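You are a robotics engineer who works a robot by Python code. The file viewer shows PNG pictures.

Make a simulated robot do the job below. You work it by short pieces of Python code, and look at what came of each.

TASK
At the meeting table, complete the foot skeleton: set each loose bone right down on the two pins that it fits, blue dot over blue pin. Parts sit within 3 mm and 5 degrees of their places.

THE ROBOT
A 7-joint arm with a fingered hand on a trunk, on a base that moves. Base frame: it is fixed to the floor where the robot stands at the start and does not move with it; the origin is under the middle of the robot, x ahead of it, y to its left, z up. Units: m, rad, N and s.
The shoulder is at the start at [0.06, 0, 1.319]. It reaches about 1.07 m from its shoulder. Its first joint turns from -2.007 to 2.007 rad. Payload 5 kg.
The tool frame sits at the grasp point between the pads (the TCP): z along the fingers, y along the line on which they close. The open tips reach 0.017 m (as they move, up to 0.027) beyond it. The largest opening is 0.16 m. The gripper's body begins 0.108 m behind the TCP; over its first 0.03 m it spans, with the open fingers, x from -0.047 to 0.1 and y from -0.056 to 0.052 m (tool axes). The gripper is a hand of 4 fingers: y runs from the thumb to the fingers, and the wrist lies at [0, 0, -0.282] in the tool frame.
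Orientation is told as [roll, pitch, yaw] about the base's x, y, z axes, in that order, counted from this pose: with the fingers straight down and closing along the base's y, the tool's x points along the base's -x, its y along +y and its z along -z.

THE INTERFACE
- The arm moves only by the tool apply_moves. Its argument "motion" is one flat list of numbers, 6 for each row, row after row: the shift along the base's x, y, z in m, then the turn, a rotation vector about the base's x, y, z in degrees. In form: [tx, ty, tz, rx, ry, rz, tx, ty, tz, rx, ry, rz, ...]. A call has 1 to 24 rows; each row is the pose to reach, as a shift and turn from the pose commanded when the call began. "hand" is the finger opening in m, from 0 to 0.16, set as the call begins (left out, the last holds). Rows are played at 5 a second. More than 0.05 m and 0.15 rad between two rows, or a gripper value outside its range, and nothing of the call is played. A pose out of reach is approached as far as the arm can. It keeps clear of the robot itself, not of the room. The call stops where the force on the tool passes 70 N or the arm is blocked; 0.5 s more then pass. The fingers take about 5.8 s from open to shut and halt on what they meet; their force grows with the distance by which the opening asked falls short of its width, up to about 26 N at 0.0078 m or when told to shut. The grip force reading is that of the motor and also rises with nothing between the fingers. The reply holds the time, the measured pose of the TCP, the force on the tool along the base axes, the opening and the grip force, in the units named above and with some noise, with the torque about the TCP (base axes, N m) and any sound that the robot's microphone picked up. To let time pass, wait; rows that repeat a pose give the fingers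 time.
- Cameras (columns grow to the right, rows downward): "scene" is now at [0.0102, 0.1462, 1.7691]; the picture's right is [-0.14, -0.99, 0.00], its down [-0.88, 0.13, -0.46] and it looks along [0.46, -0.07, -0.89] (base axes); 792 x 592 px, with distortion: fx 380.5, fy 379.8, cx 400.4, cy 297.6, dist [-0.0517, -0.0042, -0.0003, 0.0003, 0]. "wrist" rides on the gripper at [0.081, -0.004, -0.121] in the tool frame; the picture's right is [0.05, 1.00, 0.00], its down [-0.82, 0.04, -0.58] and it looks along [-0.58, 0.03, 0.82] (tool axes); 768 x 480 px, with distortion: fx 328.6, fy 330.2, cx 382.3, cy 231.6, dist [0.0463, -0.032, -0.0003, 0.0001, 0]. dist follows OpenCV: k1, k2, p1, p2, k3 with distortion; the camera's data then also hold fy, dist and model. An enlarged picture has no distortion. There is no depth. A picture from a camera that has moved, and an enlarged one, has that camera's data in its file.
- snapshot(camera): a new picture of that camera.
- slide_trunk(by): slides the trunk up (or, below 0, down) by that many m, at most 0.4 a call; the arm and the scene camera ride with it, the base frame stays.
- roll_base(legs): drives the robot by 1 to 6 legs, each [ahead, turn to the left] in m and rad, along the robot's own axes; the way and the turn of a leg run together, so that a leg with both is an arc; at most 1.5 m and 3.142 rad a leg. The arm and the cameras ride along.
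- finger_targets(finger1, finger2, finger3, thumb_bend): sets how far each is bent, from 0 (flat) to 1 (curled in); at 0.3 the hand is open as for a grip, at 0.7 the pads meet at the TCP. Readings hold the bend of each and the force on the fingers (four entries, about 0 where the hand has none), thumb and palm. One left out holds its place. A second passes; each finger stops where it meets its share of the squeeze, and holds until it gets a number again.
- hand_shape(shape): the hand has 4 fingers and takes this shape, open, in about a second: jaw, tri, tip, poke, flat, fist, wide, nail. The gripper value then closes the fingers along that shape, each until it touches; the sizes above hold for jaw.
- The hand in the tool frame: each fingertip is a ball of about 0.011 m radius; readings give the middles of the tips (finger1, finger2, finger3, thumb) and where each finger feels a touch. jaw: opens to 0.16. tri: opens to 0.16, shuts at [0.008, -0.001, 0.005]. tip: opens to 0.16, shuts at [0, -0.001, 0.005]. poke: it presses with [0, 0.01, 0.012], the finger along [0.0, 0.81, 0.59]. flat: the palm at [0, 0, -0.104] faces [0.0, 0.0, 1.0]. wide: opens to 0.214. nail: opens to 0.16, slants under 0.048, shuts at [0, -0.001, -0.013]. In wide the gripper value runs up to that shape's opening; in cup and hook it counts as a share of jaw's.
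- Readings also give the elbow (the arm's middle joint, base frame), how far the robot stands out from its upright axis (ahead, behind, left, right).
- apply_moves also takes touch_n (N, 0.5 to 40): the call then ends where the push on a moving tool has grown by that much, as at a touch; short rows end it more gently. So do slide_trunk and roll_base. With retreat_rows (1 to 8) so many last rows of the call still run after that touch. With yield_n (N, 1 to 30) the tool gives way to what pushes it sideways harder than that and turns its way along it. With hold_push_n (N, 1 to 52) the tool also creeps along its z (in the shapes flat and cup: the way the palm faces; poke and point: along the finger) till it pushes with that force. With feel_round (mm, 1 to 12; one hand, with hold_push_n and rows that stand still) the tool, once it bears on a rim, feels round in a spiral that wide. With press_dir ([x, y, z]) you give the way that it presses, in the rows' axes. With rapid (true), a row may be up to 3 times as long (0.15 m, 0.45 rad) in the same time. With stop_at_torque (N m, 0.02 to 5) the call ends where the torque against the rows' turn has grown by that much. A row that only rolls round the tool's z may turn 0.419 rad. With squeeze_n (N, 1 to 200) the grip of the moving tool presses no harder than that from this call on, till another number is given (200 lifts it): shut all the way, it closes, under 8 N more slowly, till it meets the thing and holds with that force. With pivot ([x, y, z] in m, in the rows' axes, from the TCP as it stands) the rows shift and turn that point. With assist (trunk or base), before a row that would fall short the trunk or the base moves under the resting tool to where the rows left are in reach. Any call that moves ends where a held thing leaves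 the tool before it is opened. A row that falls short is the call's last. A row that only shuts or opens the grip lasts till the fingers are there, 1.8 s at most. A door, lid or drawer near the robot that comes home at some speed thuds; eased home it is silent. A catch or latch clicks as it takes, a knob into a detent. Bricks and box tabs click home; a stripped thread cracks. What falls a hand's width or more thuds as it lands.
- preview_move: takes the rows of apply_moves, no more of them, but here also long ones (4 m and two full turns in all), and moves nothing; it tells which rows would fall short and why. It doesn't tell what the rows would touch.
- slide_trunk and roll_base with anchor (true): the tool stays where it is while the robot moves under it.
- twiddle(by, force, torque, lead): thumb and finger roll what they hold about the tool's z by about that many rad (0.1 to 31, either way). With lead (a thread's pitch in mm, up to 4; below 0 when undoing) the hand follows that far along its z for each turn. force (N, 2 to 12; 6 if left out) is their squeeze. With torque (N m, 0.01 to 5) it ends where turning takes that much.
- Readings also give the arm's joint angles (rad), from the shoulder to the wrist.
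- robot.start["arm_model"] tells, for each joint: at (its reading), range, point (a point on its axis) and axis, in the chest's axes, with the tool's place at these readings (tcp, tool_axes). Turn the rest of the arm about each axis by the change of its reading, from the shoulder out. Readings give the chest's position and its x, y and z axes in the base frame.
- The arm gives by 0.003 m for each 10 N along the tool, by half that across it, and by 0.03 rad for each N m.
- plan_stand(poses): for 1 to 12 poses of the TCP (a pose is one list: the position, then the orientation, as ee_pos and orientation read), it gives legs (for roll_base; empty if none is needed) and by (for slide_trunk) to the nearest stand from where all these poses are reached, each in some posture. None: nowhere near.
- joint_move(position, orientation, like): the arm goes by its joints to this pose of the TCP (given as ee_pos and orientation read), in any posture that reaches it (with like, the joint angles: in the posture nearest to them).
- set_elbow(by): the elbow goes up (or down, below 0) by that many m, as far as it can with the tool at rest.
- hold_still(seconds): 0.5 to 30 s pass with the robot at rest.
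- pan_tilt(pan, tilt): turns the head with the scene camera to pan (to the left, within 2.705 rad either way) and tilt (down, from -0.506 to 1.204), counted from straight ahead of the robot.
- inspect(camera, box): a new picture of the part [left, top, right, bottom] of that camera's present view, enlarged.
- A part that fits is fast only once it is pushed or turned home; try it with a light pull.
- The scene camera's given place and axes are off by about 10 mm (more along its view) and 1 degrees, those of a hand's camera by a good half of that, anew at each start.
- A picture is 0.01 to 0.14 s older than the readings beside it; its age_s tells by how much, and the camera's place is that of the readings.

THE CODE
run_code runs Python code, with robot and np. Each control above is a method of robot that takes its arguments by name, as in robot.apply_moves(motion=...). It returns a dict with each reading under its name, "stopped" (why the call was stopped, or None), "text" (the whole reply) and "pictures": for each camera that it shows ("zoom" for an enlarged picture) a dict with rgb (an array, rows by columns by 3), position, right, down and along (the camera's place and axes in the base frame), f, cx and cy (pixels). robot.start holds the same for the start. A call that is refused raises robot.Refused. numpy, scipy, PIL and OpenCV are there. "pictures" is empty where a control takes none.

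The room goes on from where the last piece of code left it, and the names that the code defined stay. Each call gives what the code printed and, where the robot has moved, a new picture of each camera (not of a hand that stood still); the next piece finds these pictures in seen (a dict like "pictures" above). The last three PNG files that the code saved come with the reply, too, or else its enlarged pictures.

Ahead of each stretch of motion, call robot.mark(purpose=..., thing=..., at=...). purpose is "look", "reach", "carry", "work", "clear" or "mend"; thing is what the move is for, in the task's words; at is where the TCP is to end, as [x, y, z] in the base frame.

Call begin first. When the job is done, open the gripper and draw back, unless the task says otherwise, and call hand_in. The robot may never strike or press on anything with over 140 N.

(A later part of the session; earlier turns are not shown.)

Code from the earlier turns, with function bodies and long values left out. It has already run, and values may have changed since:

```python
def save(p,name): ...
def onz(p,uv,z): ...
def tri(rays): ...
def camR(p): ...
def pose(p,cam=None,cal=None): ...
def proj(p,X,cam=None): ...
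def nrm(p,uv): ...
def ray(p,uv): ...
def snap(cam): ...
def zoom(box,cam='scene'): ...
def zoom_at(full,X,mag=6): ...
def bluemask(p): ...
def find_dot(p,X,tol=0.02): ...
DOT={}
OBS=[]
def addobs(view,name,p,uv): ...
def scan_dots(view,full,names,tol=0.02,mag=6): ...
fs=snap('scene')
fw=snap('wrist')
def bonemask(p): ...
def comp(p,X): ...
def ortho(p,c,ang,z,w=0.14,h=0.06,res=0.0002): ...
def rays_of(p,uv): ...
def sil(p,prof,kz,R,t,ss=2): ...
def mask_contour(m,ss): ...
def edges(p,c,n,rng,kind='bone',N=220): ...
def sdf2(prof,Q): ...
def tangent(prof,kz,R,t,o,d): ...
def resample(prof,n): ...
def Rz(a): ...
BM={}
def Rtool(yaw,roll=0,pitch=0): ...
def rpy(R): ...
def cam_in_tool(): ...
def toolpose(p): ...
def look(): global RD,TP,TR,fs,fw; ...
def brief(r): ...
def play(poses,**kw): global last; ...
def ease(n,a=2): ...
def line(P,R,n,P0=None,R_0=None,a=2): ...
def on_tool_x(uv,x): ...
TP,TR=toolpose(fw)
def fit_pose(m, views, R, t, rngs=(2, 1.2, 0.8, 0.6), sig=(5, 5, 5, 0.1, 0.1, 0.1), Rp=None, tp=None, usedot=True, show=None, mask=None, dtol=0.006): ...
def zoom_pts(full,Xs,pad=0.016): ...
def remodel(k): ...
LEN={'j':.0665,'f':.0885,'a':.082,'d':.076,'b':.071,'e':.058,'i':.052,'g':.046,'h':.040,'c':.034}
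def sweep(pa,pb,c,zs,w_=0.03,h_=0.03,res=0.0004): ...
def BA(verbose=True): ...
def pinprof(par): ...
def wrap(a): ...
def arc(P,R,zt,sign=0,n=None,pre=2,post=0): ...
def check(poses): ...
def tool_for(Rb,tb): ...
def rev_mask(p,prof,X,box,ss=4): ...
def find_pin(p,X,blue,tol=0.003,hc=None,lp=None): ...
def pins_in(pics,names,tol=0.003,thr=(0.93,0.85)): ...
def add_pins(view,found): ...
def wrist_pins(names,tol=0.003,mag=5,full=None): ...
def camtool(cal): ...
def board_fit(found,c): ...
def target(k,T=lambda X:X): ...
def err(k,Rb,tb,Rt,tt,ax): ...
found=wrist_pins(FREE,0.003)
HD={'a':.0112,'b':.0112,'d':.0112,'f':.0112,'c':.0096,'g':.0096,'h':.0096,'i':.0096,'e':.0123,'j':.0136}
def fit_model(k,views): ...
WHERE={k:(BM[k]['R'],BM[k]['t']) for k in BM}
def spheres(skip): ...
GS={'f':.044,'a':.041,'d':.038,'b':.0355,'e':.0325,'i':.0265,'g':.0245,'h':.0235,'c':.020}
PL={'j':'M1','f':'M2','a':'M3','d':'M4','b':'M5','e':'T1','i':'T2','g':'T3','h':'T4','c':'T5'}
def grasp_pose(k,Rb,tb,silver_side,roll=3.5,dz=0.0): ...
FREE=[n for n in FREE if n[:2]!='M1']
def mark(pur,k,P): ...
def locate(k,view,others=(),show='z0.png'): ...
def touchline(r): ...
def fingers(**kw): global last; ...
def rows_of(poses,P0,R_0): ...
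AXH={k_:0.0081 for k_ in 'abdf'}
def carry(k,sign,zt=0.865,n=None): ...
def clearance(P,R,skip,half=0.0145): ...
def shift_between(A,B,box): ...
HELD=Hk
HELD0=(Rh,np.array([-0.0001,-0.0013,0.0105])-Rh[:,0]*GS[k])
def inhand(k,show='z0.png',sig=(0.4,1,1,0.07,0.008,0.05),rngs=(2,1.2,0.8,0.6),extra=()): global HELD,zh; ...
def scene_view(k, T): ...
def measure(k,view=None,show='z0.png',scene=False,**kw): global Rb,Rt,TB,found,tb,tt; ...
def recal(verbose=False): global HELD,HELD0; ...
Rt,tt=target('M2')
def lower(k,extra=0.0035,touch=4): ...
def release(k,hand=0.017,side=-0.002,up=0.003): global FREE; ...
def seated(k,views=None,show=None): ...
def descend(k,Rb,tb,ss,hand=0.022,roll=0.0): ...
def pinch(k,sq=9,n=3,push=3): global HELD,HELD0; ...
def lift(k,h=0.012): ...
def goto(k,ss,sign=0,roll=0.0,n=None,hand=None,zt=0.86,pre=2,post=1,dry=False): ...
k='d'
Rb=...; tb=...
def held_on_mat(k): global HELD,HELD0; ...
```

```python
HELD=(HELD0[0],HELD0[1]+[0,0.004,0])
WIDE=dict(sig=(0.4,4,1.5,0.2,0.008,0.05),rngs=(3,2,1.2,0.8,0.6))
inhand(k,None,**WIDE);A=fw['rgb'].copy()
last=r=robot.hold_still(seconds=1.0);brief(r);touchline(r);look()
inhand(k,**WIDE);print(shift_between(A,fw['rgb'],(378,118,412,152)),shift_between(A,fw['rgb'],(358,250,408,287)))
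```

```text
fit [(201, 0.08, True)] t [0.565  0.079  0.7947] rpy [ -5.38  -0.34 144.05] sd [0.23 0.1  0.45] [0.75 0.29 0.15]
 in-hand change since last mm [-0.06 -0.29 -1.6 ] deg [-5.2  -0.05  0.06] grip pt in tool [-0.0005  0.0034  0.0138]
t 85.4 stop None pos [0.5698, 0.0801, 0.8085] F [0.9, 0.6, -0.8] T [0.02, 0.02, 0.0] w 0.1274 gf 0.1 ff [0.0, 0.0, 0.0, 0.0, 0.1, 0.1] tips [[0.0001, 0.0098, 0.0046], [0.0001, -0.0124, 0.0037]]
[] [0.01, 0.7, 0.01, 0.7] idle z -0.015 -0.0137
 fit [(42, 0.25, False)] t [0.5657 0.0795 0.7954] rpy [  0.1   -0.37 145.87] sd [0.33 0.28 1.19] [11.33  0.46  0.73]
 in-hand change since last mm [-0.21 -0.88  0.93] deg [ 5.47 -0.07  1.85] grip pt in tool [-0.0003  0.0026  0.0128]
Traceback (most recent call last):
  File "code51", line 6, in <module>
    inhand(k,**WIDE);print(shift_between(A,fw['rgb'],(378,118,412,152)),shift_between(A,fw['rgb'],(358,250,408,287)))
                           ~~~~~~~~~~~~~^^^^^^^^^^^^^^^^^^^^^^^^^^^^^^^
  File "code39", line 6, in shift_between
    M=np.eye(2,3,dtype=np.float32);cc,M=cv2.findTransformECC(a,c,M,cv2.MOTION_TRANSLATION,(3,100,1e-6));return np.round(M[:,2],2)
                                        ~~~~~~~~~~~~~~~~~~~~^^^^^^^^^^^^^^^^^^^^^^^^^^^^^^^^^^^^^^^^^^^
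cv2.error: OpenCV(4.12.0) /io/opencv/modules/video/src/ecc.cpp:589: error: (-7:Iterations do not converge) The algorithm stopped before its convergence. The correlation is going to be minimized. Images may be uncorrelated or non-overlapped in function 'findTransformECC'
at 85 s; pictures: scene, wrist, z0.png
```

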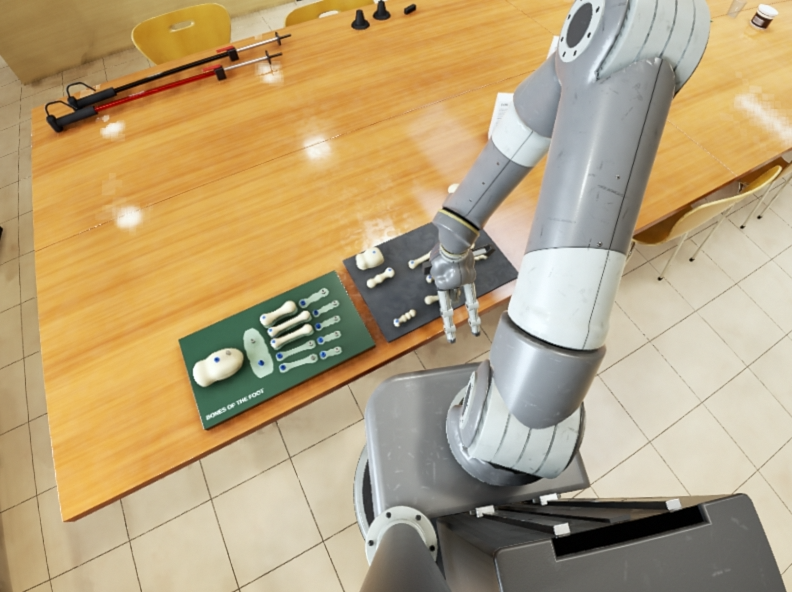

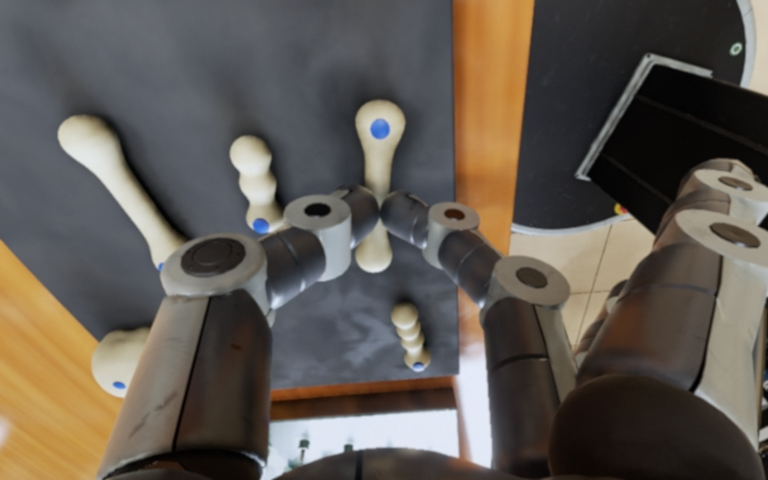

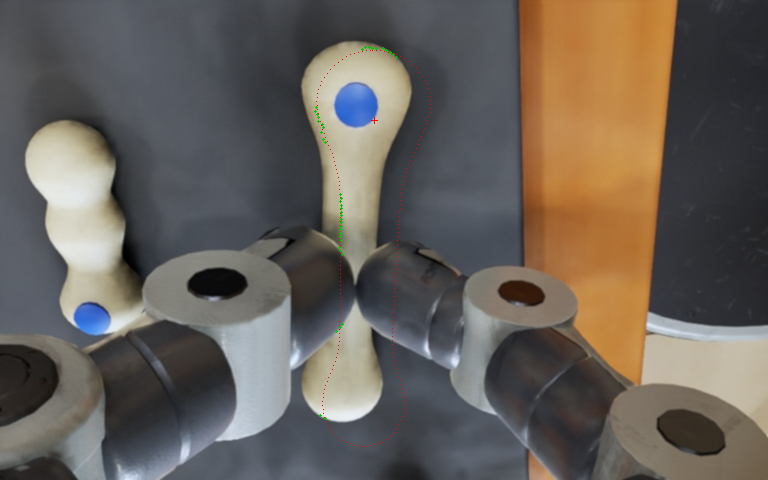

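```python
def relocate(k):
    m=BM[k];z=zoom_pts(fw,[m['t'],m['t']+m['R'][:,0]*LEN[k]],0.025);f=find_dot(z,m['t']+m['dot'],0.012)
    t=onz(z,f[0],m['t'][2]+HD[k])-m['dot']
    Rb,tb=fit_pose(m,[z],m['R'],t,rngs=(3,3,2,1.2,0.8,0.6),sig=(3,3,0.7,0.1,0.005,0.1),show='z1.png')
    m['R']=Rz(np.arctan2(Rb[1,0],Rb[0,0]));m['t']=np.r_[tb[:2],m['t'][2]];WHERE[k]=(m['R'],m['t']);return Rb,tb
Rb,tb=relocate(k)
P,R=grasp_pose(k,Rb,tb,False,roll=0.0);mark('mend',k,P);P1=P+[0,0,0.003];Pa=np.r_[P[:2],TP[2]]
r=play(line(Pa,R,4,a=0)+line(P1,R,2,Pa,R,a=0)+[(P1-[0,0,0.0011*i],R) for i in range(1,8)],hand=0.022,touch_n=3);touchline(r)
held_on_mat(k);g=HELD[1]+HELD[0][:,0]*GS[k]
if abs(r['ee_pos'][2]-0.798)<0.0025 and abs(g[1]+0.001)<0.0015 and pinch(k):
    ok=lift(k);print(ok)
```

```text
fit [(181, 0.05, True)] t [0.5991 0.061  0.7869] rpy [  0.21  -0.15 144.13] sd [0.2  0.1  0.49] [0.74 0.22 0.15]
t 88.5 stop stopped in row 13: the force on the tool changed by as much as was asked; the commanded pose now lies on the row's line, as far along as the tool got pos [0.5692, 0.0824, 0.7978] F [0.1, -0.6, 0.7] T [0.02, -0.01, -0.04] w 0.0223 gf 0.0 ff [0.0, 0.1, 0.1, 0.0, 0.5, 0.0] tips [[0.0002, 0.0222, 0.0065], [0.0002, -0.023, 0.0036]]
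['touch: [-, -, -, [-0.0038, -0.0256, 0.0192]]'] [0.01, 0.64, 0.01, 0.64] idle z -0.015 -0.0137
 fit [(249, 0.09, True)] t [0.5998 0.0618 0.7871] rpy [  0.05  -0.15 144.14] sd [0.21 0.1  0.47] [0.72 0.21 0.14]
grip point in tool [-0.0001 -0.0008  0.0104]
t 90.4 stop None pos [0.5695, 0.0827, 0.7976] F [0.0, 0.2, 1.7] T [0.09, -0.01, 0.01] w 0.0083 gf 4.9 ff [0.0, 4.4, 0.0, 0.0, 5.9, 0.0] tips [[-0.0002, 0.0126, 0.006], [0.0003, -0.0174, 0.0042]]
['touch: [-, [-0.0001, 0.0048, 0.0095], -, [-0.0008, -0.0103, 0.0112]]'] [0.15, 0.69, 0.1, 0.67] idle z -0.0037 -0.0069
[0.46, 0.36, 2.69]
 fit [(220, 0.08, True)] t [0.6005 0.0628 0.787 ] rpy [ -0.56  -0.17 144.12] sd [0.2  0.1  0.45] [0.73 0.21 0.14]
grip point in tool [-0.0002 -0.0016  0.0103]
t 91.5 stop None pos [0.5684, 0.084, 0.8097] F [0.9, -1.0, -1.2] T [-0.02, -0.01, -0.01] w 0.0078 gf 4.9 ff [0.1, 4.0, 0.0, 0.0, 4.1, 0.1] tips [[-0.0002, 0.0126, 0.006], [0.0003, -0.0174, 0.0042]]
['touch: [-, [0.0008, 0.004, 0.0089], -, [-0.0005, -0.007, 0.0084]]'] [0.16, 0.69, 0.15, 0.67] idle z -0.003 -0.0041
 fit [(213, 0.09, True)] t [0.5677 0.0842 0.7988] rpy [ -2.57  -0.2  144.  ] sd [0.22 0.07 0.44] [0.73 0.28 0.14]
 in-hand change since last mm [-0.01  0.43 -0.27] deg [-2.16 -0.08 -0.02] grip pt in tool [-0.0002 -0.0011  0.0106]
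True
at 91 s; pictures: scene, wrist, z1.png, z0.png
```

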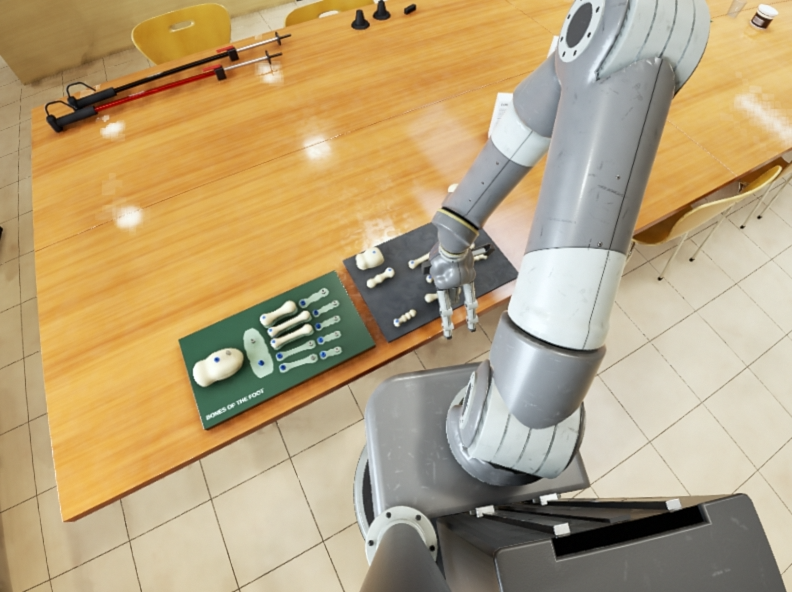

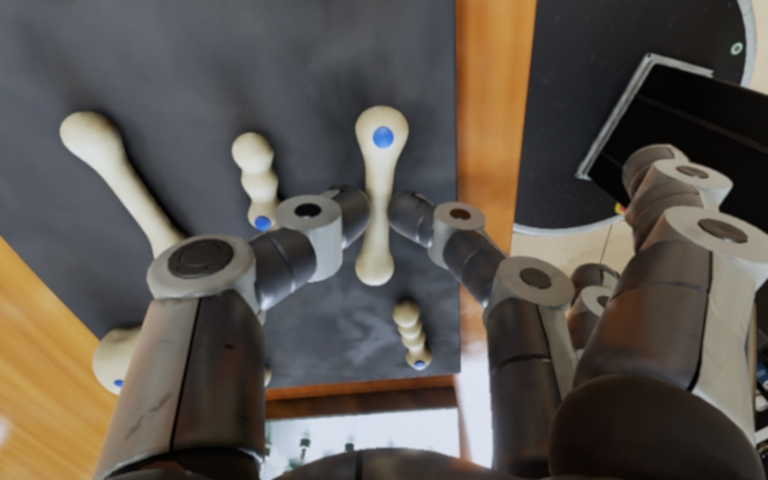

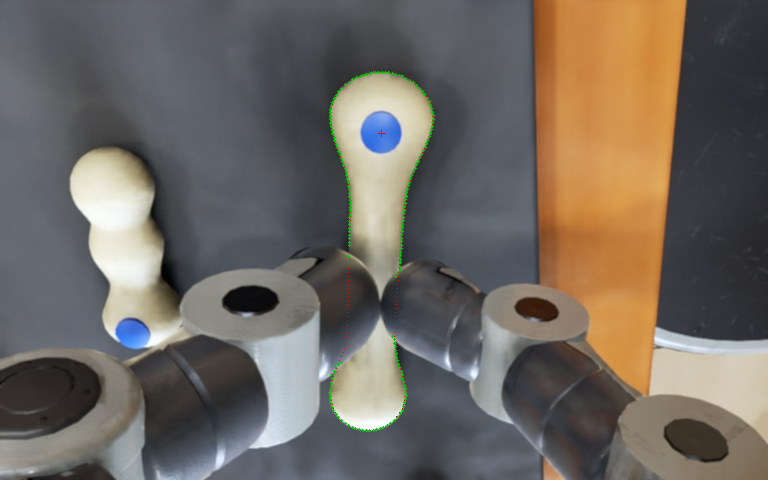

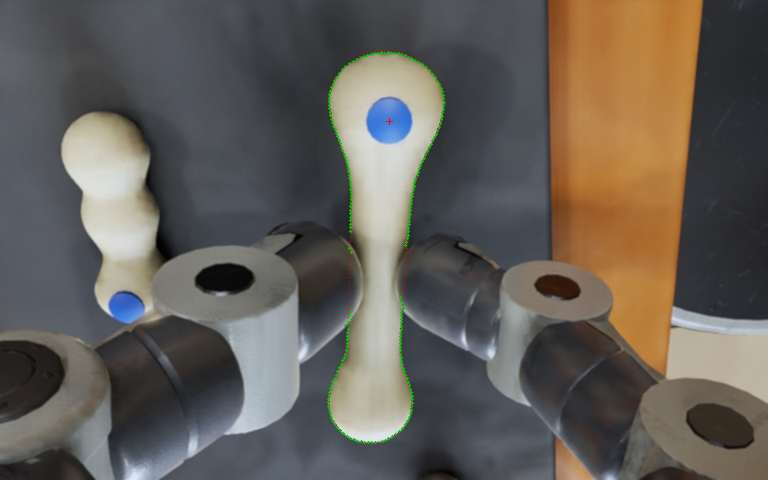

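```python
A=fw['rgb'].copy()
r=fingers(finger1=0,finger3=0)
inhand(k)
try: print(shift_between(A,fw['rgb'],(366,120,400,154)),shift_between(A,fw['rgb'],(350,252,400,290)))
except Exception as ex: print('moved')
```

```text
t 92.4 stop None pos [0.5686, 0.0839, 0.8095] F [-0.3, 0.1, -0.4] T [0.05, -0.03, -0.01] w 0.1275 gf 4.0 ff [0.0, 4.0, 0.1, 0.1, 3.8, 0.0] tips [[-0.0002, 0.0126, 0.006], [0.0003, -0.0174, 0.0042]]
mean force [-0.02, -0.07, -0.16]
['touch: [-, [-0.0001, 0.005, 0.0086], -, [0.0, -0.0072, 0.0084]]'] [0.05, 0.69, 0.03, 0.67] idle z -0.0126 -0.0128
 fit [(214, 0.08, True)] t [0.5681 0.0843 0.7985] rpy [ -2.35  -0.21 143.98] sd [0.22 0.07 0.44] [0.73 0.28 0.14]
 in-hand change since last mm [-0.01 -0.24 -0.29] deg [ 0.22  0.02 -0.  ] grip pt in tool [-0.0002 -0.0014  0.0108]
[-0.82 -0.34] [-0.59 -0.47]
at 92 s; pictures: scene, wrist, z0.png
```

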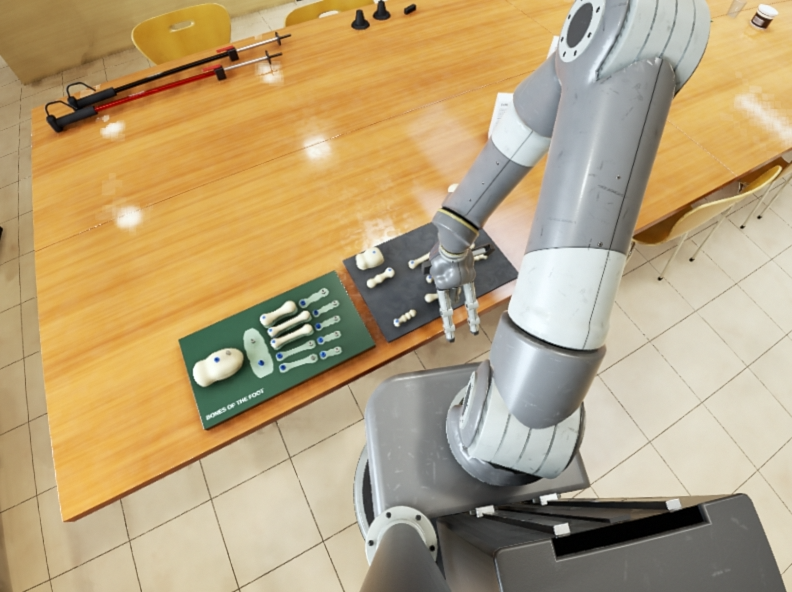

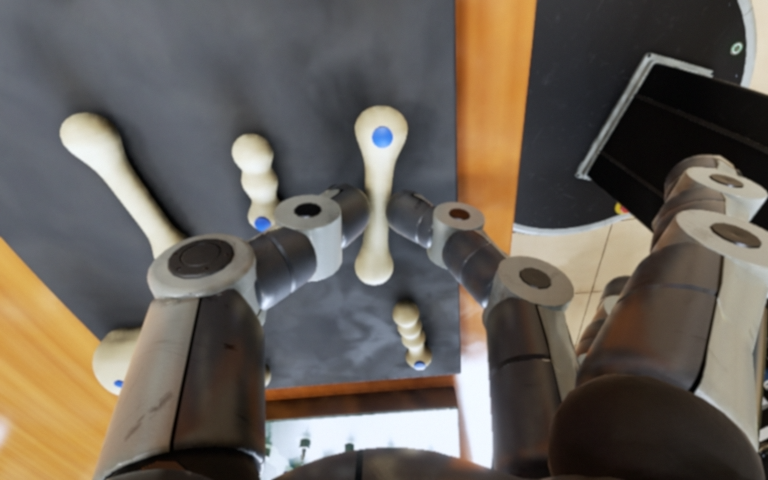

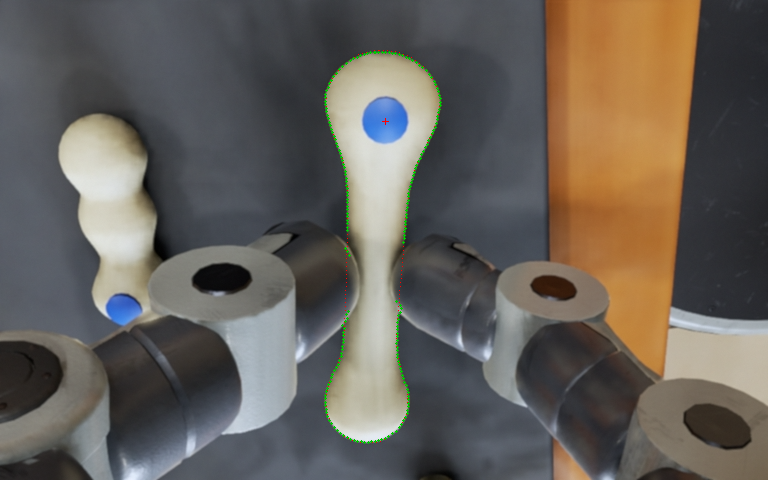

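```python
A=fw['rgb'].copy()
last=r=robot.hold_still(seconds=0.8);brief(r);touchline(r);look()
s1_,s2_=shift_between(A,fw['rgb'],(366,120,400,154)),shift_between(A,fw['rgb'],(350,252,400,290));print(s1_,s2_)
if max(abs(s1_).max(),abs(s2_).max())<0.2:
    r=carry(k,-1,zt=0.855,n=22)
    if r and r['stopped'] is None: measure(k,'w12',scene=True)
```

```text
t 93.2 stop None pos [0.5686, 0.0839, 0.8095] F [0.2, -0.5, -1.1] T [0.0, 0.0, 0.03] w 0.1287 gf 3.9 ff [0.0, 3.9, 0.0, 0.0, 3.9, 0.0] tips [[-0.0002, 0.0126, 0.006], [0.0003, -0.0174, 0.0042]]
['touch: [-, [0.0006, 0.005, 0.0091], -, [0.0, -0.0067, 0.0087]]'] [0.04, 0.69, 0.03, 0.67] idle z -0.0132 -0.0128
[-0.01  0.01] [ 0.01 -0.01]
rows 23 max step 0.029 0.145
every row is in reach
fingertips at the last pose, as now bent (base frame): [[0.271, 0.399, 0.85], [0.244, 0.29, 0.826], [0.324, 0.371, 0.849], [0.229, 0.264, 0.827]]
t 98.2 stop None pos [0.2386, 0.2805, 0.8315] F [-0.9, -0.2, -0.4] T [0.01, 0.0, -0.03] w 0.1287 gf 4.4 ff [0.0, 4.0, 0.0, 0.0, 3.9, 0.0] tips [[-0.0002, 0.0126, 0.006], [0.0003, -0.0174, 0.0042]]
['touch: [-, [0.0001, 0.0051, 0.0089], -, [0.0, -0.0076, 0.0074]]'] [0.04, 0.69, 0.03, 0.67] idle z -0.0132 -0.0128
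 board shift mm [-0.22 -0.34  0.15] deg -0.08 {'T2s': 0.16, 'T3s': 0.15, 'T4s': 0.16, 'T5s': 0.16, 'M5b': 0.08}
scene [-2.21 12.75 -8.5   6.59  4.03  1.4 ] [1.08 1.12 1.03 1.07 1.03 0.9 ]
wrist [ 0.68  2.98 -6.14  0.32  0.86 -4.83] [0.33 0.48 0.48 1.21 1.04 0.87] rms 0.052 gap res [ 0.8257 -0.1203] cam in tool [ 0.0824 -0.003  -0.1275]
 fit [(204, 0.08, True)] t [0.2373 0.2774 0.8213] rpy [ -0.04   0.32 -29.11] sd [0.24 0.07 0.45] [0.74 0.29 0.14]
 in-hand change since last mm [-0.15 -0.04 -0.05] deg [-0.13  0.05 -0.04] grip pt in tool [-0.0001 -0.0014  0.0109]
 board shift mm [-0.17 -0.25  0.23] deg -0.06 {'T2s': 0.03, 'T3s': 0.02, 'T4s': 0.03, 'T5s': 0.01, 'M5b': 0.0}
 hole-pin (along,side,up) mm [ 2.09 -0.33 15.67]
 hole-pin (along,side,up) mm [ 2.09  0.1  15.25]
 rpy err [-0.04  0.32  0.33]
 scene pins 6 [-0.44  0.07 -0.04] [0.06 0.1  0.08]
 fit [(202, 0.09, True), (107, 0.23, False)] t [0.2373 0.2774 0.8212] rpy [ -0.03   0.28 -29.1 ] sd [0.21 0.07 0.38] [0.74 0.27 0.13]
 in-hand change since last mm [ 0.06  0.01 -0.13] deg [ 0.02 -0.04  0.01] grip pt in tool [-0.0001 -0.0014  0.0111]
 hole-pin (along,side,up) mm [ 2.15 -0.33 15.51]
 hole-pin (along,side,up) mm [ 2.15  0.12 15.14]
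 rpy err [-0.03  0.28  0.34]
at 98 s; pictures: scene, wrist, z0.png
```

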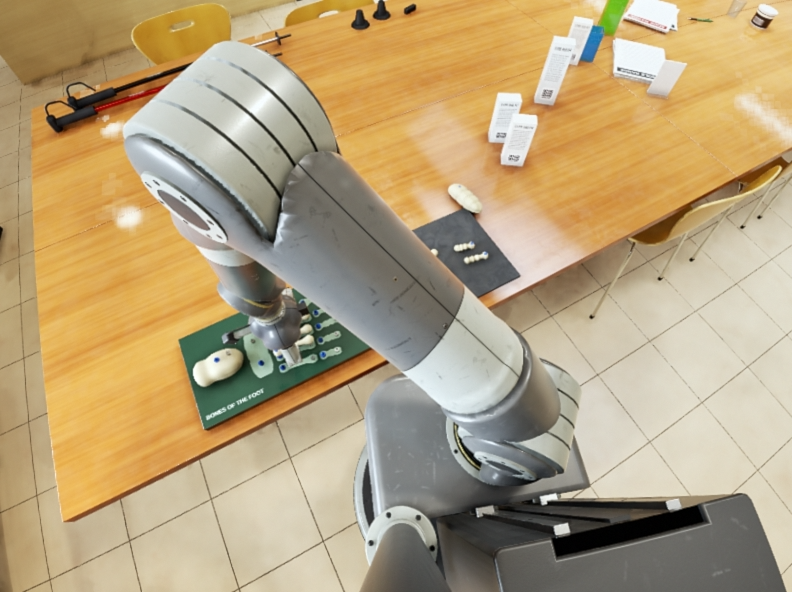

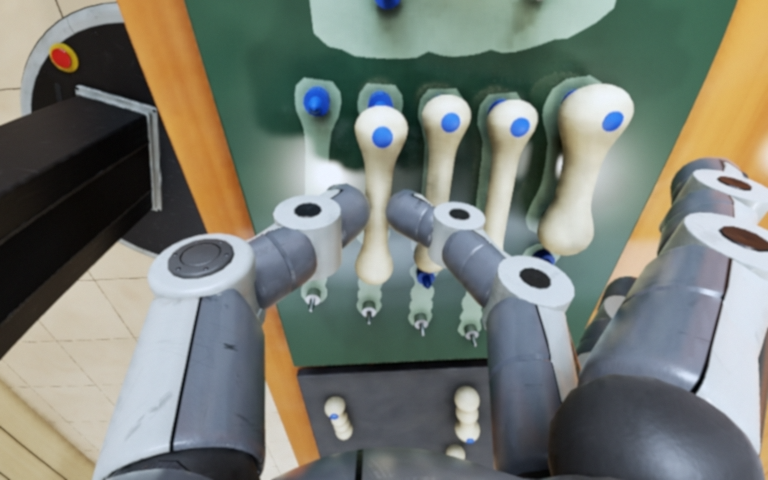

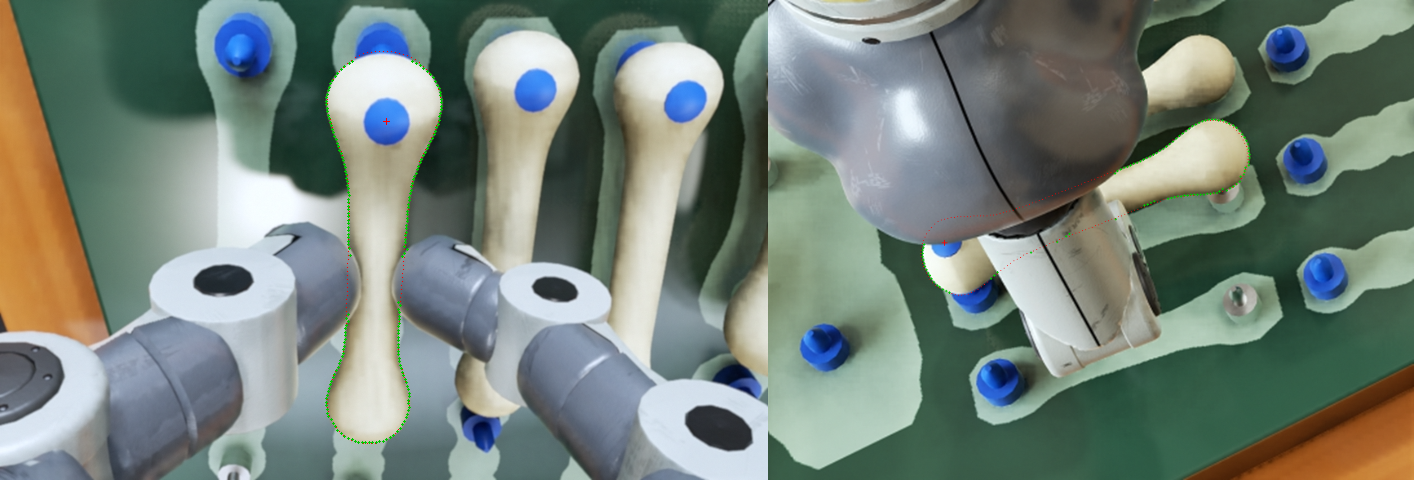

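```python
look();measure(k,scene=True,show=None)
r=lower(k,extra=0.003)
measure(k,scene=True,sig=(0.7,1,1.5,0.07,0.03,0.05))
```

```text
fit [(202, 0.08, True)] t [0.2372 0.2774 0.8213] rpy [ -0.06   0.33 -29.09] sd [0.23 0.07 0.44] [0.74 0.29 0.14]
 in-hand change since last mm [-0.07 -0.    0.13] deg [-0.03  0.05  0.01] grip pt in tool [-0.     -0.0014  0.0109]
 board shift mm [-0.19 -0.24  0.26] deg -0.06 {'T2s': 0.04, 'T3s': 0.02, 'T4s': 0.04, 'T5s': 0.01, 'M5b': 0.01}
 hole-pin (along,side,up) mm [ 2.1  -0.34 15.65]
 hole-pin (along,side,up) mm [ 2.1   0.12 15.21]
 rpy err [-0.06  0.33  0.35]
 scene pins 6 [-0.45  0.1  -0.03] [0.06 0.1  0.08]
 fit [(203, 0.09, True), (105, 0.18, False)] t [0.2373 0.2774 0.8211] rpy [ -0.03   0.26 -29.09] sd [0.2  0.07 0.38] [0.74 0.27 0.13]
 in-hand change since last mm [ 0.07  0.01 -0.16] deg [ 0.03 -0.07 -0.  ] grip pt in tool [-0.0001 -0.0014  0.0111]
 hole-pin (along,side,up) mm [ 2.18 -0.33 15.44]
 hole-pin (along,side,up) mm [ 2.18  0.13 15.09]
 rpy err [-0.03  0.26  0.35]
t 101.3 stop stopped in row 13: the force on the tool changed by as much as was asked; the commanded pose now lies on the row's line, as far along as the tool got pos [0.2353, 0.2794, 0.8167] F [1.1, -0.2, 1.5] T [0.02, -0.02, -0.03] w 0.1307 gf 5.6 ff [0.0, 6.2, 0.1, 0.1, 4.5, 0.1] tips [[-0.0004, 0.012, 0.0064], [0.0003, -0.0174, 0.0042]]
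['touch: [-, [0.0004, 0.0094, 0.0079], -, [0.0001, -0.0072, 0.0081]]'] [0.02, 0.69, 0.01, 0.67] idle z -0.0148 -0.0148
 fit [(207, 0.13, True)] t [0.2355 0.2789 0.8053] rpy [  0.6   -0.46 -29.5 ] sd [0.31 0.08 0.6 ] [0.75 0.43 0.14]
 in-hand change since last mm [ 0.22 -0.19  0.13] deg [ 0.74 -0.36 -0.01] grip pt in tool [-0.0003 -0.0016  0.011 ]
 board shift mm [ 0.57 -0.01 -0.66] deg -0.01 {'T2s': 0.01, 'T3s': 0.0, 'T4s': 0.04, 'T5s': 0.02, 'M5b': 0.04}
 hole-pin (along,side,up) mm [-0.59 -0.17  0.01]
 hole-pin (along,side,up) mm [-0.59 -0.31  0.62]
 rpy err [ 0.6  -0.46 -0.11]
 scene pins 6 [ 0.18 -0.08 -0.01] [0.09 0.04 0.02]
 fit [(207, 0.13, True), (107, 0.12, False)] t [0.2356 0.2788 0.8051] rpy [  0.59  -0.51 -29.49] sd [0.22 0.08 0.42] [0.75 0.36 0.14]
 in-hand change since last mm [ 0.09  0.01 -0.19] deg [-0.01 -0.05  0.01] grip pt in tool [-0.0004 -0.0015  0.0112]
 hole-pin (along,side,up) mm [-0.49 -0.16 -0.22]
 hole-pin (along,side,up) mm [-0.49 -0.3   0.46]
 rpy err [ 0.59 -0.51 -0.1 ]
at 101 s; pictures: scene, wrist, z0.png
```

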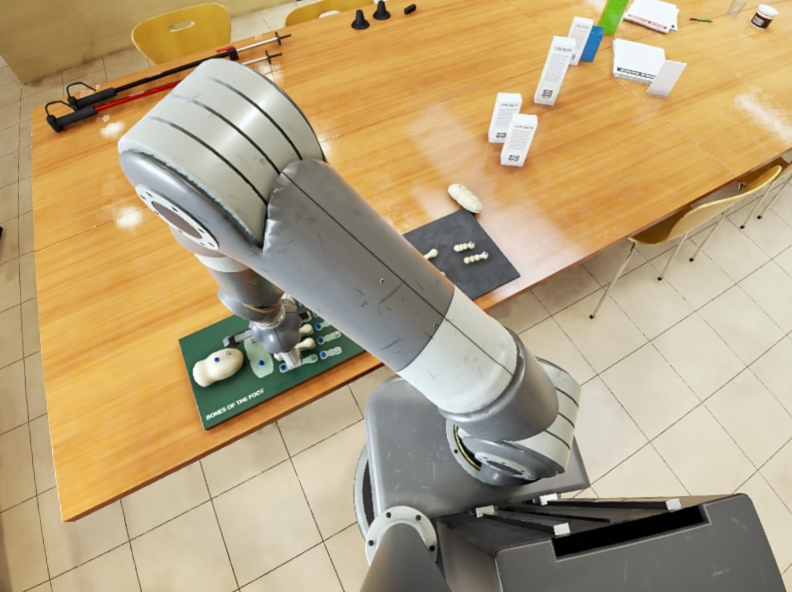

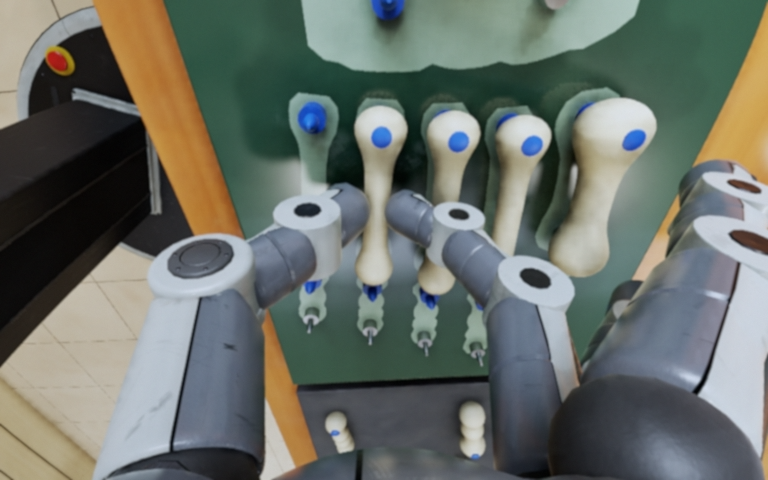

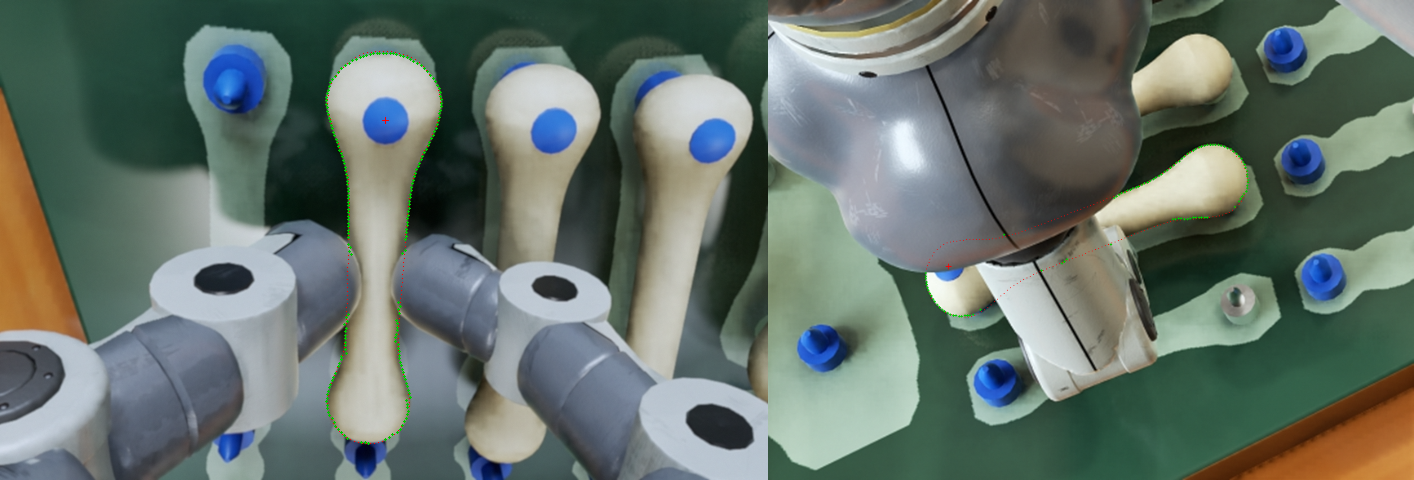

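```python
r=release(k,side=-0.0025,up=0.0035)
if max(r['finger forces'])<1.5 and r['gripper_width']>0.0135:
    k='b'
    if goto(k,False,pre=3):
        Rb,tb=locate(k,'w13',['c','tal'])
        seated('d',show='z1.png')
```

```text
t 102.3 stop None pos [0.2346, 0.2795, 0.8201] F [0.1, -0.8, -0.8] T [0.0, 0.04, -0.02] w 0.0166 gf 0.1 ff [0.0, 0.1, 0.0, 0.1, 0.0, 0.0] tips [[0.0003, 0.0183, 0.0064], [0.0, -0.021, 0.0039]]
[] [0.01, 0.67, 0.01, 0.66] idle z -0.0161 -0.0161
{}
rows 18 max step 0.036 0.014
every row is in reach
fingertips at the last pose, as now bent (base frame): [[0.648, 0.321, 0.84], [0.638, 0.209, 0.818], [0.703, 0.299, 0.84], [0.625, 0.173, 0.82]]
t 106.3 stop None pos [0.6319, 0.1937, 0.8244] F [-0.8, 0.6, -0.3] T [0.0, 0.0, 0.0] w 0.0176 gf 0.1 ff [0.1, 0.0, 0.0, 0.0, 0.1, 0.1] tips [[-0.0002, 0.0191, 0.0062], [0.0, -0.021, 0.0039]]
[-0.021, 0.749, -0.016, 1.957, -0.093, 0.504, -0.576] [0.01, 0.66, 0.01, 0.66]
w13 b (array([383.7508, 241.1434]), array([8.3, 8.6])) True
w13 c (array([381.0984, 239.8428]), array([8.3, 9. ])) True
scene [-2.19 12.79 -8.51  6.62  4.02  1.44] [1.08 1.12 1.   1.06 1.02 0.88]
wrist [ 0.68  2.95 -6.13  0.26  0.83 -4.85] [0.31 0.45 0.47 1.19 1.02 0.85] rms 0.052 gap res [ 0.8268 -0.1195] cam in tool [ 0.0824 -0.003  -0.1275]
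b t [0.5984 0.2027 0.7867] rpy [  0.    0.  -20.2] kz 1.00 dot [ 0.   0.  11.2] med 0.13
 fit [(247, 0.06, True)] t [0.5983 0.2027 0.7872] rpy [  0.1   -0.1  -20.56] sd [0.18 0.1  0.47] [0.7  0.21 0.14]
 scene pins 6 [-0.25  0.3   0.09] [0.03 0.03 0.04]
 fit [(246, 0.14, True)] t [0.2025 0.2974 0.8047] rpy [  1.12  -0.11 -29.38] sd [0.26 0.37 1.05] [1.77 1.24 0.47]
 hole-pin (along,side,up) mm [ 0.03  0.12 -0.93]
 hole-pin (along,side,up) mm [ 0.03  0.12 -0.78]
 rpy err [ 1.12 -0.11 -0.  ]
at 106 s; pictures: scene, wrist, z0.png, z1.png
```

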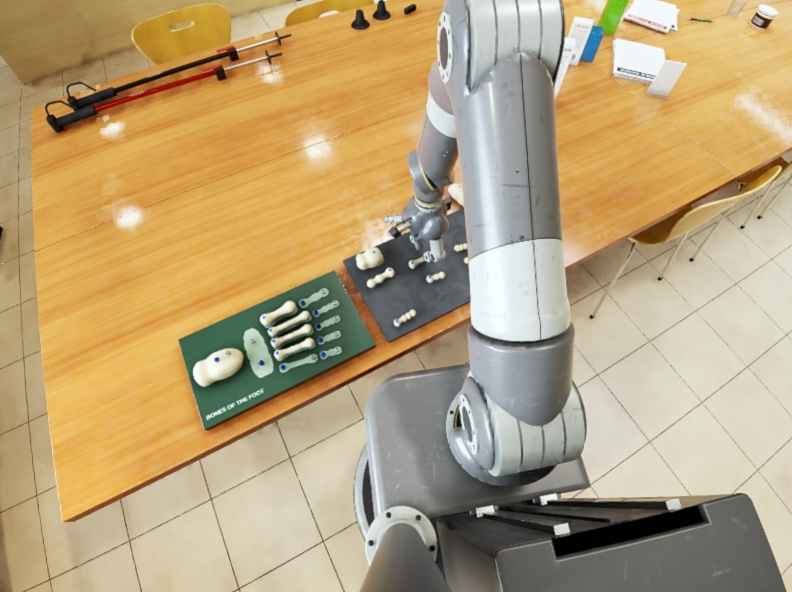

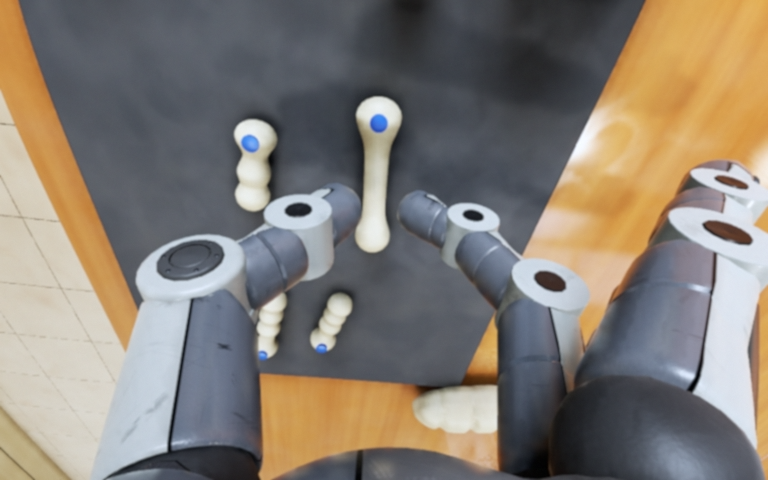

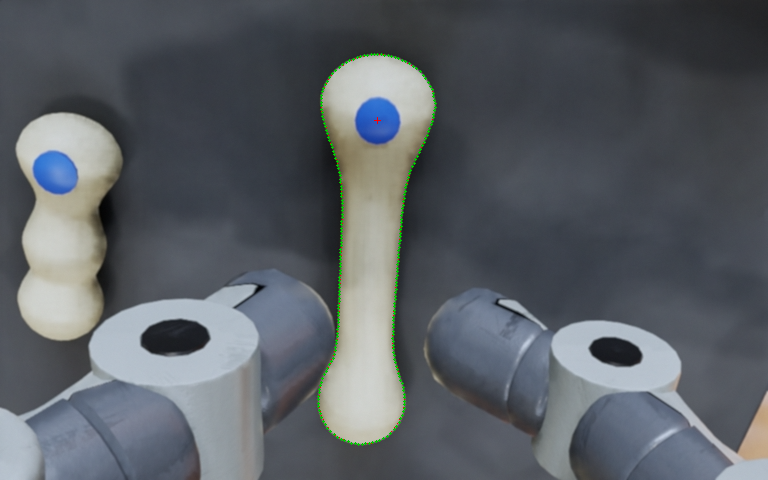

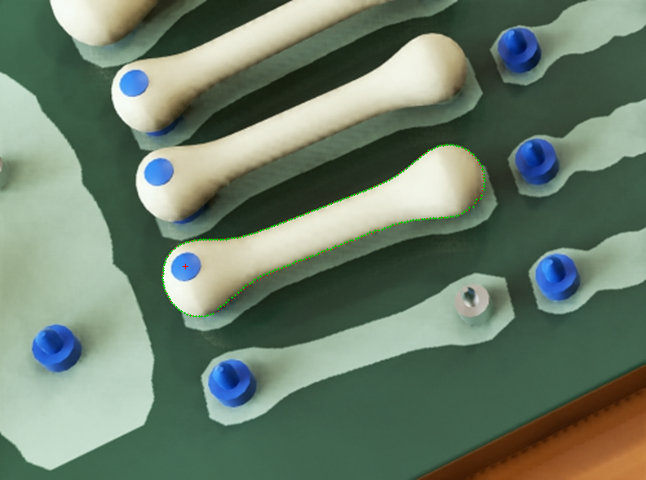

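```python
PLACED=[]
def reg_placed(k):
    R_,t_=target(PL[k]);DOT['P'+k]=t_+[0,0,AXH[k]+HD[k]];PLACED.append('P'+k)
for k_ in 'jfad': reg_placed(k_)
def dots_in(full,names,tol=0.004):
    out={}
    for n in names:
        z=zoom_at(full,DOT[n],6)
        if z is None: continue
        f=find_dot(z,DOT[n],tol)
        if f is not None and min(f[1])>7.9 and max(f[1])<9.7: out[n]=(z,f[0],1.0,f[0]*0)
    return out
def wrist_pins(names,tol=0.003,mag=5,full=None):
    out={};full=full or fw
    for n in names:
        z=zoom_at(full,DOT[n],mag)
        if z is not None: out.update(pins_in([z],[n],tol))
    out.update(dots_in(full,PLACED));return out
def scene_map(view):
    fo=wrist_pins(FREE,0.003,7,fs)
    for n,v in fo.items(): addobs(view,n,v[0],v[1])
    print(view,list(fo))
scene_map('s13')
def measure(k,view=None,show='z0.png',scene=False,**kw):
    global Rb,tb,Rt,tt,found,TB
    found=wrist_pins(FREE,0.004)
    if view:
        T=board_fit(found,DOT[PL[k]+'b'])
        nw=lambda n:sum(o['name']==n and o['cam']=='wrist' for o in OBS)
        good={n:v for n,v in found.items() if np.linalg.norm(np.cross(T(DOT[n])-ray(v[0],v[1])[0],ray(v[0],v[1])[1]))<(0.0015 if n[0]=='P' and nw(n)==0 else 0.0005)}
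        if len(good)>=4:
            for n,v in good.items(): addobs(view,n,v[0],v[1])
            recal();found=good
    Rb,tb=inhand(k,show,**kw);TB=board_fit(found,DOT[PL[k]+'b']);Rt,tt=target(PL[k],TB);err(k,Rb,tb,Rt,tt,AXH[k])
    if scene:
        z=scene_view(k,TB)
        if z is not None: Rb,tb=inhand(k,show,extra=[z],**kw);err(k,Rb,tb,Rt,tt,AXH[k])
if descend(k,Rb,tb,False) and pinch(k) and lift(k):
    Hs=HELD;r=fingers(finger1=0,finger3=0);inhand(k)
    if np.linalg.norm(HELD[1]-Hs[1])<0.0008 and r['finger forces'][1]>2.8:
        r=carry(k,0,zt=0.86)
        if r and r['stopped'] is None: measure(k,'w14',scene=True)
```

```text
s13 ['T1b', 'T1s', 'T2b', 'T2s', 'T3b', 'T3s', 'T4b', 'T4s', 'T5b', 'T5s', 'M5b', 'M5s', 'TARb', 'TARs', 'Pj', 'Pf', 'Pa', 'Pd']
t 109.0 stop stopped in row 11: the force on the tool changed by as much as was asked; the commanded pose now lies on the row's line, as far along as the tool got pos [0.6313, 0.1912, 0.7984] F [0.2, -1.0, 1.6] T [-0.04, -0.06, -0.03] w 0.0234 gf 0.1 ff [0.0, 0.1, 0.0, 0.1, 1.3, 0.0] tips [[0.0003, 0.0224, 0.0056], [0.0001, -0.0242, 0.0044]]
['touch: [-, -, -, [-0.0052, -0.0266, 0.0194]]'] [0.01, 0.65, 0.01, 0.64] idle z -0.0142 -0.0153
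 fit [(249, 0.05, True)] t [0.5972 0.2027 0.787 ] rpy [  0.11  -0.05 -20.49] sd [0.19 0.1  0.43] [0.72 0.21 0.14]
grip point in tool [ 0.0007 -0.0001  0.0102]
t 110.9 stop None pos [0.6317, 0.1915, 0.7984] F [0.0, -0.5, 3.4] T [-0.02, 0.0, -0.01] w 0.0082 gf 4.8 ff [0.0, 4.7, 0.1, 0.0, 5.6, 0.0] tips [[-0.0005, 0.0128, 0.0066], [0.0005, -0.0174, 0.0047]]
['touch: [-, [-0.0004, 0.0058, 0.0087], -, [-0.0013, -0.01, 0.0116]]'] [0.1, 0.69, 0.14, 0.67] idle z -0.0068 -0.0036
[-0.17, -0.58, 2.32]
 fit [(208, 0.05, True)] t [0.5974 0.2023 0.7868] rpy [ -0.04  -0.07 -20.59] sd [0.2  0.1  0.45] [0.73 0.21 0.14]
grip point in tool [ 0.0006 -0.0008  0.0103]
t 111.9 stop None pos [0.6319, 0.1916, 0.8103] F [-0.6, 0.3, 0.9] T [0.0, 0.01, -0.02] w 0.0081 gf 5.2 ff [0.0, 3.6, 0.1, 0.0, 3.5, 0.1] tips [[-0.0005, 0.0128, 0.0066], [0.0005, -0.0174, 0.0047]]
['touch: [-, [-0.0011, 0.0051, 0.0098], -, [-0.0002, -0.0068, 0.0078]]'] [0.15, 0.69, 0.15, 0.67] idle z -0.004 -0.0033
 fit [(211, 0.06, True)] t [0.6314 0.19   0.7977] rpy [ -1.78  -0.02 -20.59] sd [0.21 0.07 0.41] [0.72 0.27 0.14]
 in-hand change since last mm [-0.02 -0.03 -0.36] deg [-1.86 -0.02 -0.  ] grip pt in tool [ 0.0007 -0.0009  0.0106]
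t 112.8 stop None pos [0.632, 0.1917, 0.8101] F [0.4, -0.1, 0.6] T [-0.03, 0.0, 0.02] w 0.1261 gf 3.5 ff [0.1, 4.0, 0.0, 0.0, 3.8, 0.1] tips [[-0.0005, 0.0128, 0.0066], [0.0005, -0.0174, 0.0047]]
mean force [-0.09, 0.29, -0.41]
['touch: [-, [0.0004, 0.0048, 0.0087], -, [0.0006, -0.0069, 0.0076]]'] [0.05, 0.69, 0.05, 0.67] idle z -0.0113 -0.01
 fit [(215, 0.06, True)] t [0.6315 0.1901 0.7976] rpy [ -1.41  -0.02 -20.59] sd [0.2  0.07 0.4 ] [0.72 0.26 0.14]
 in-hand change since last mm [ 0.01 -0.06  0.05] deg [ 0.4  -0.02  0.01] grip pt in tool [ 0.0006 -0.0009  0.0106]
rows 15 max step 0.038 0.019
every row is in reach
fingertips at the last pose, as now bent (base frame): [[0.259, 0.369, 0.847], [0.225, 0.263, 0.827], [0.308, 0.335, 0.845], [0.208, 0.238, 0.828]]
t 116.3 stop None pos [0.2173, 0.2522, 0.833] F [-0.5, 0.4, 0.2] T [-0.02, 0.03, 0.02] w 0.1297 gf 3.7 ff [0.1, 3.7, 0.0, 0.0, 4.0, 0.0] tips [[-0.0005, 0.0128, 0.0066], [0.0005, -0.0174, 0.0047]]
['touch: [-, [-0.0002, 0.0055, 0.0098], -, [0.0004, -0.0073, 0.0078]]'] [0.03, 0.69, 0.07, 0.67] idle z -0.0153 -0.0083
 board shift mm [-1.44  0.13  1.18] deg -0.10 {'T1b': 0.09, 'T3s': 0.08, 'T4s': 0.06, 'T5s': 0.15, 'Pj': 0.42, 'Pf': 0.14, 'Pa': 0.15, 'Pd': 0.76}
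scene [-2.02 12.98 -8.73  6.74  3.7   1.29] [1.04 1.06 0.96 1.03 1.   0.84]
wrist [ 0.75  2.89 -6.07 -0.03  0.69 -5.15] [0.3  0.44 0.46 1.1  0.96 0.81] rms 0.053 gap res [ 0.8947 -0.1161] cam in tool [ 0.0824 -0.003  -0.1274]
 fit [(192, 0.06, True)] t [0.2153 0.2515 0.8225] rpy [ -0.11  -0.08 -33.29] sd [0.23 0.07 0.44] [0.73 0.28 0.15]
 in-hand change since last mm [-0.04 -0.02 -0.1 ] deg [-0.05  0.08 -0.04] grip pt in tool [ 0.0007 -0.0009  0.0108]
 board shift mm [-0.77 -0.16  0.62] deg -0.01 {'T1b': 0.1, 'T3s': 0.07, 'T4s': 0.02, 'T5s': 0.03, 'Pj': 0.01, 'Pf': 0.01, 'Pa': 0.01, 'Pd': 0.02}
 hole-pin (along,side,up) mm [-0.49 -0.69 16.2 ]
 hole-pin (along,side,up) mm [-0.49 -0.49 16.3 ]
 rpy err [-0.11 -0.08  0.16]
 scene pins 2 [-0.84  0.23 -0.05] [0.06 0.01 0.02]
 fit [(196, 0.06, True), (98, 0.09, False)] t [0.2154 0.2515 0.8225] rpy [ -0.09  -0.13 -33.28] sd [0.2  0.07 0.37] [0.73 0.27 0.14]
 in-hand change since last mm [ 0.03  0.01 -0.05] deg [ 0.02 -0.05  0.  ] grip pt in tool [ 0.0006 -0.0009  0.0108]
 hole-pin (along,side,up) mm [-0.45 -0.68 16.12]
 hole-pin (along,side,up) mm [-0.45 -0.48 16.28]
 rpy err [-0.09 -0.13  0.16]
at 116 s; pictures: scene, wrist, z0.png
```

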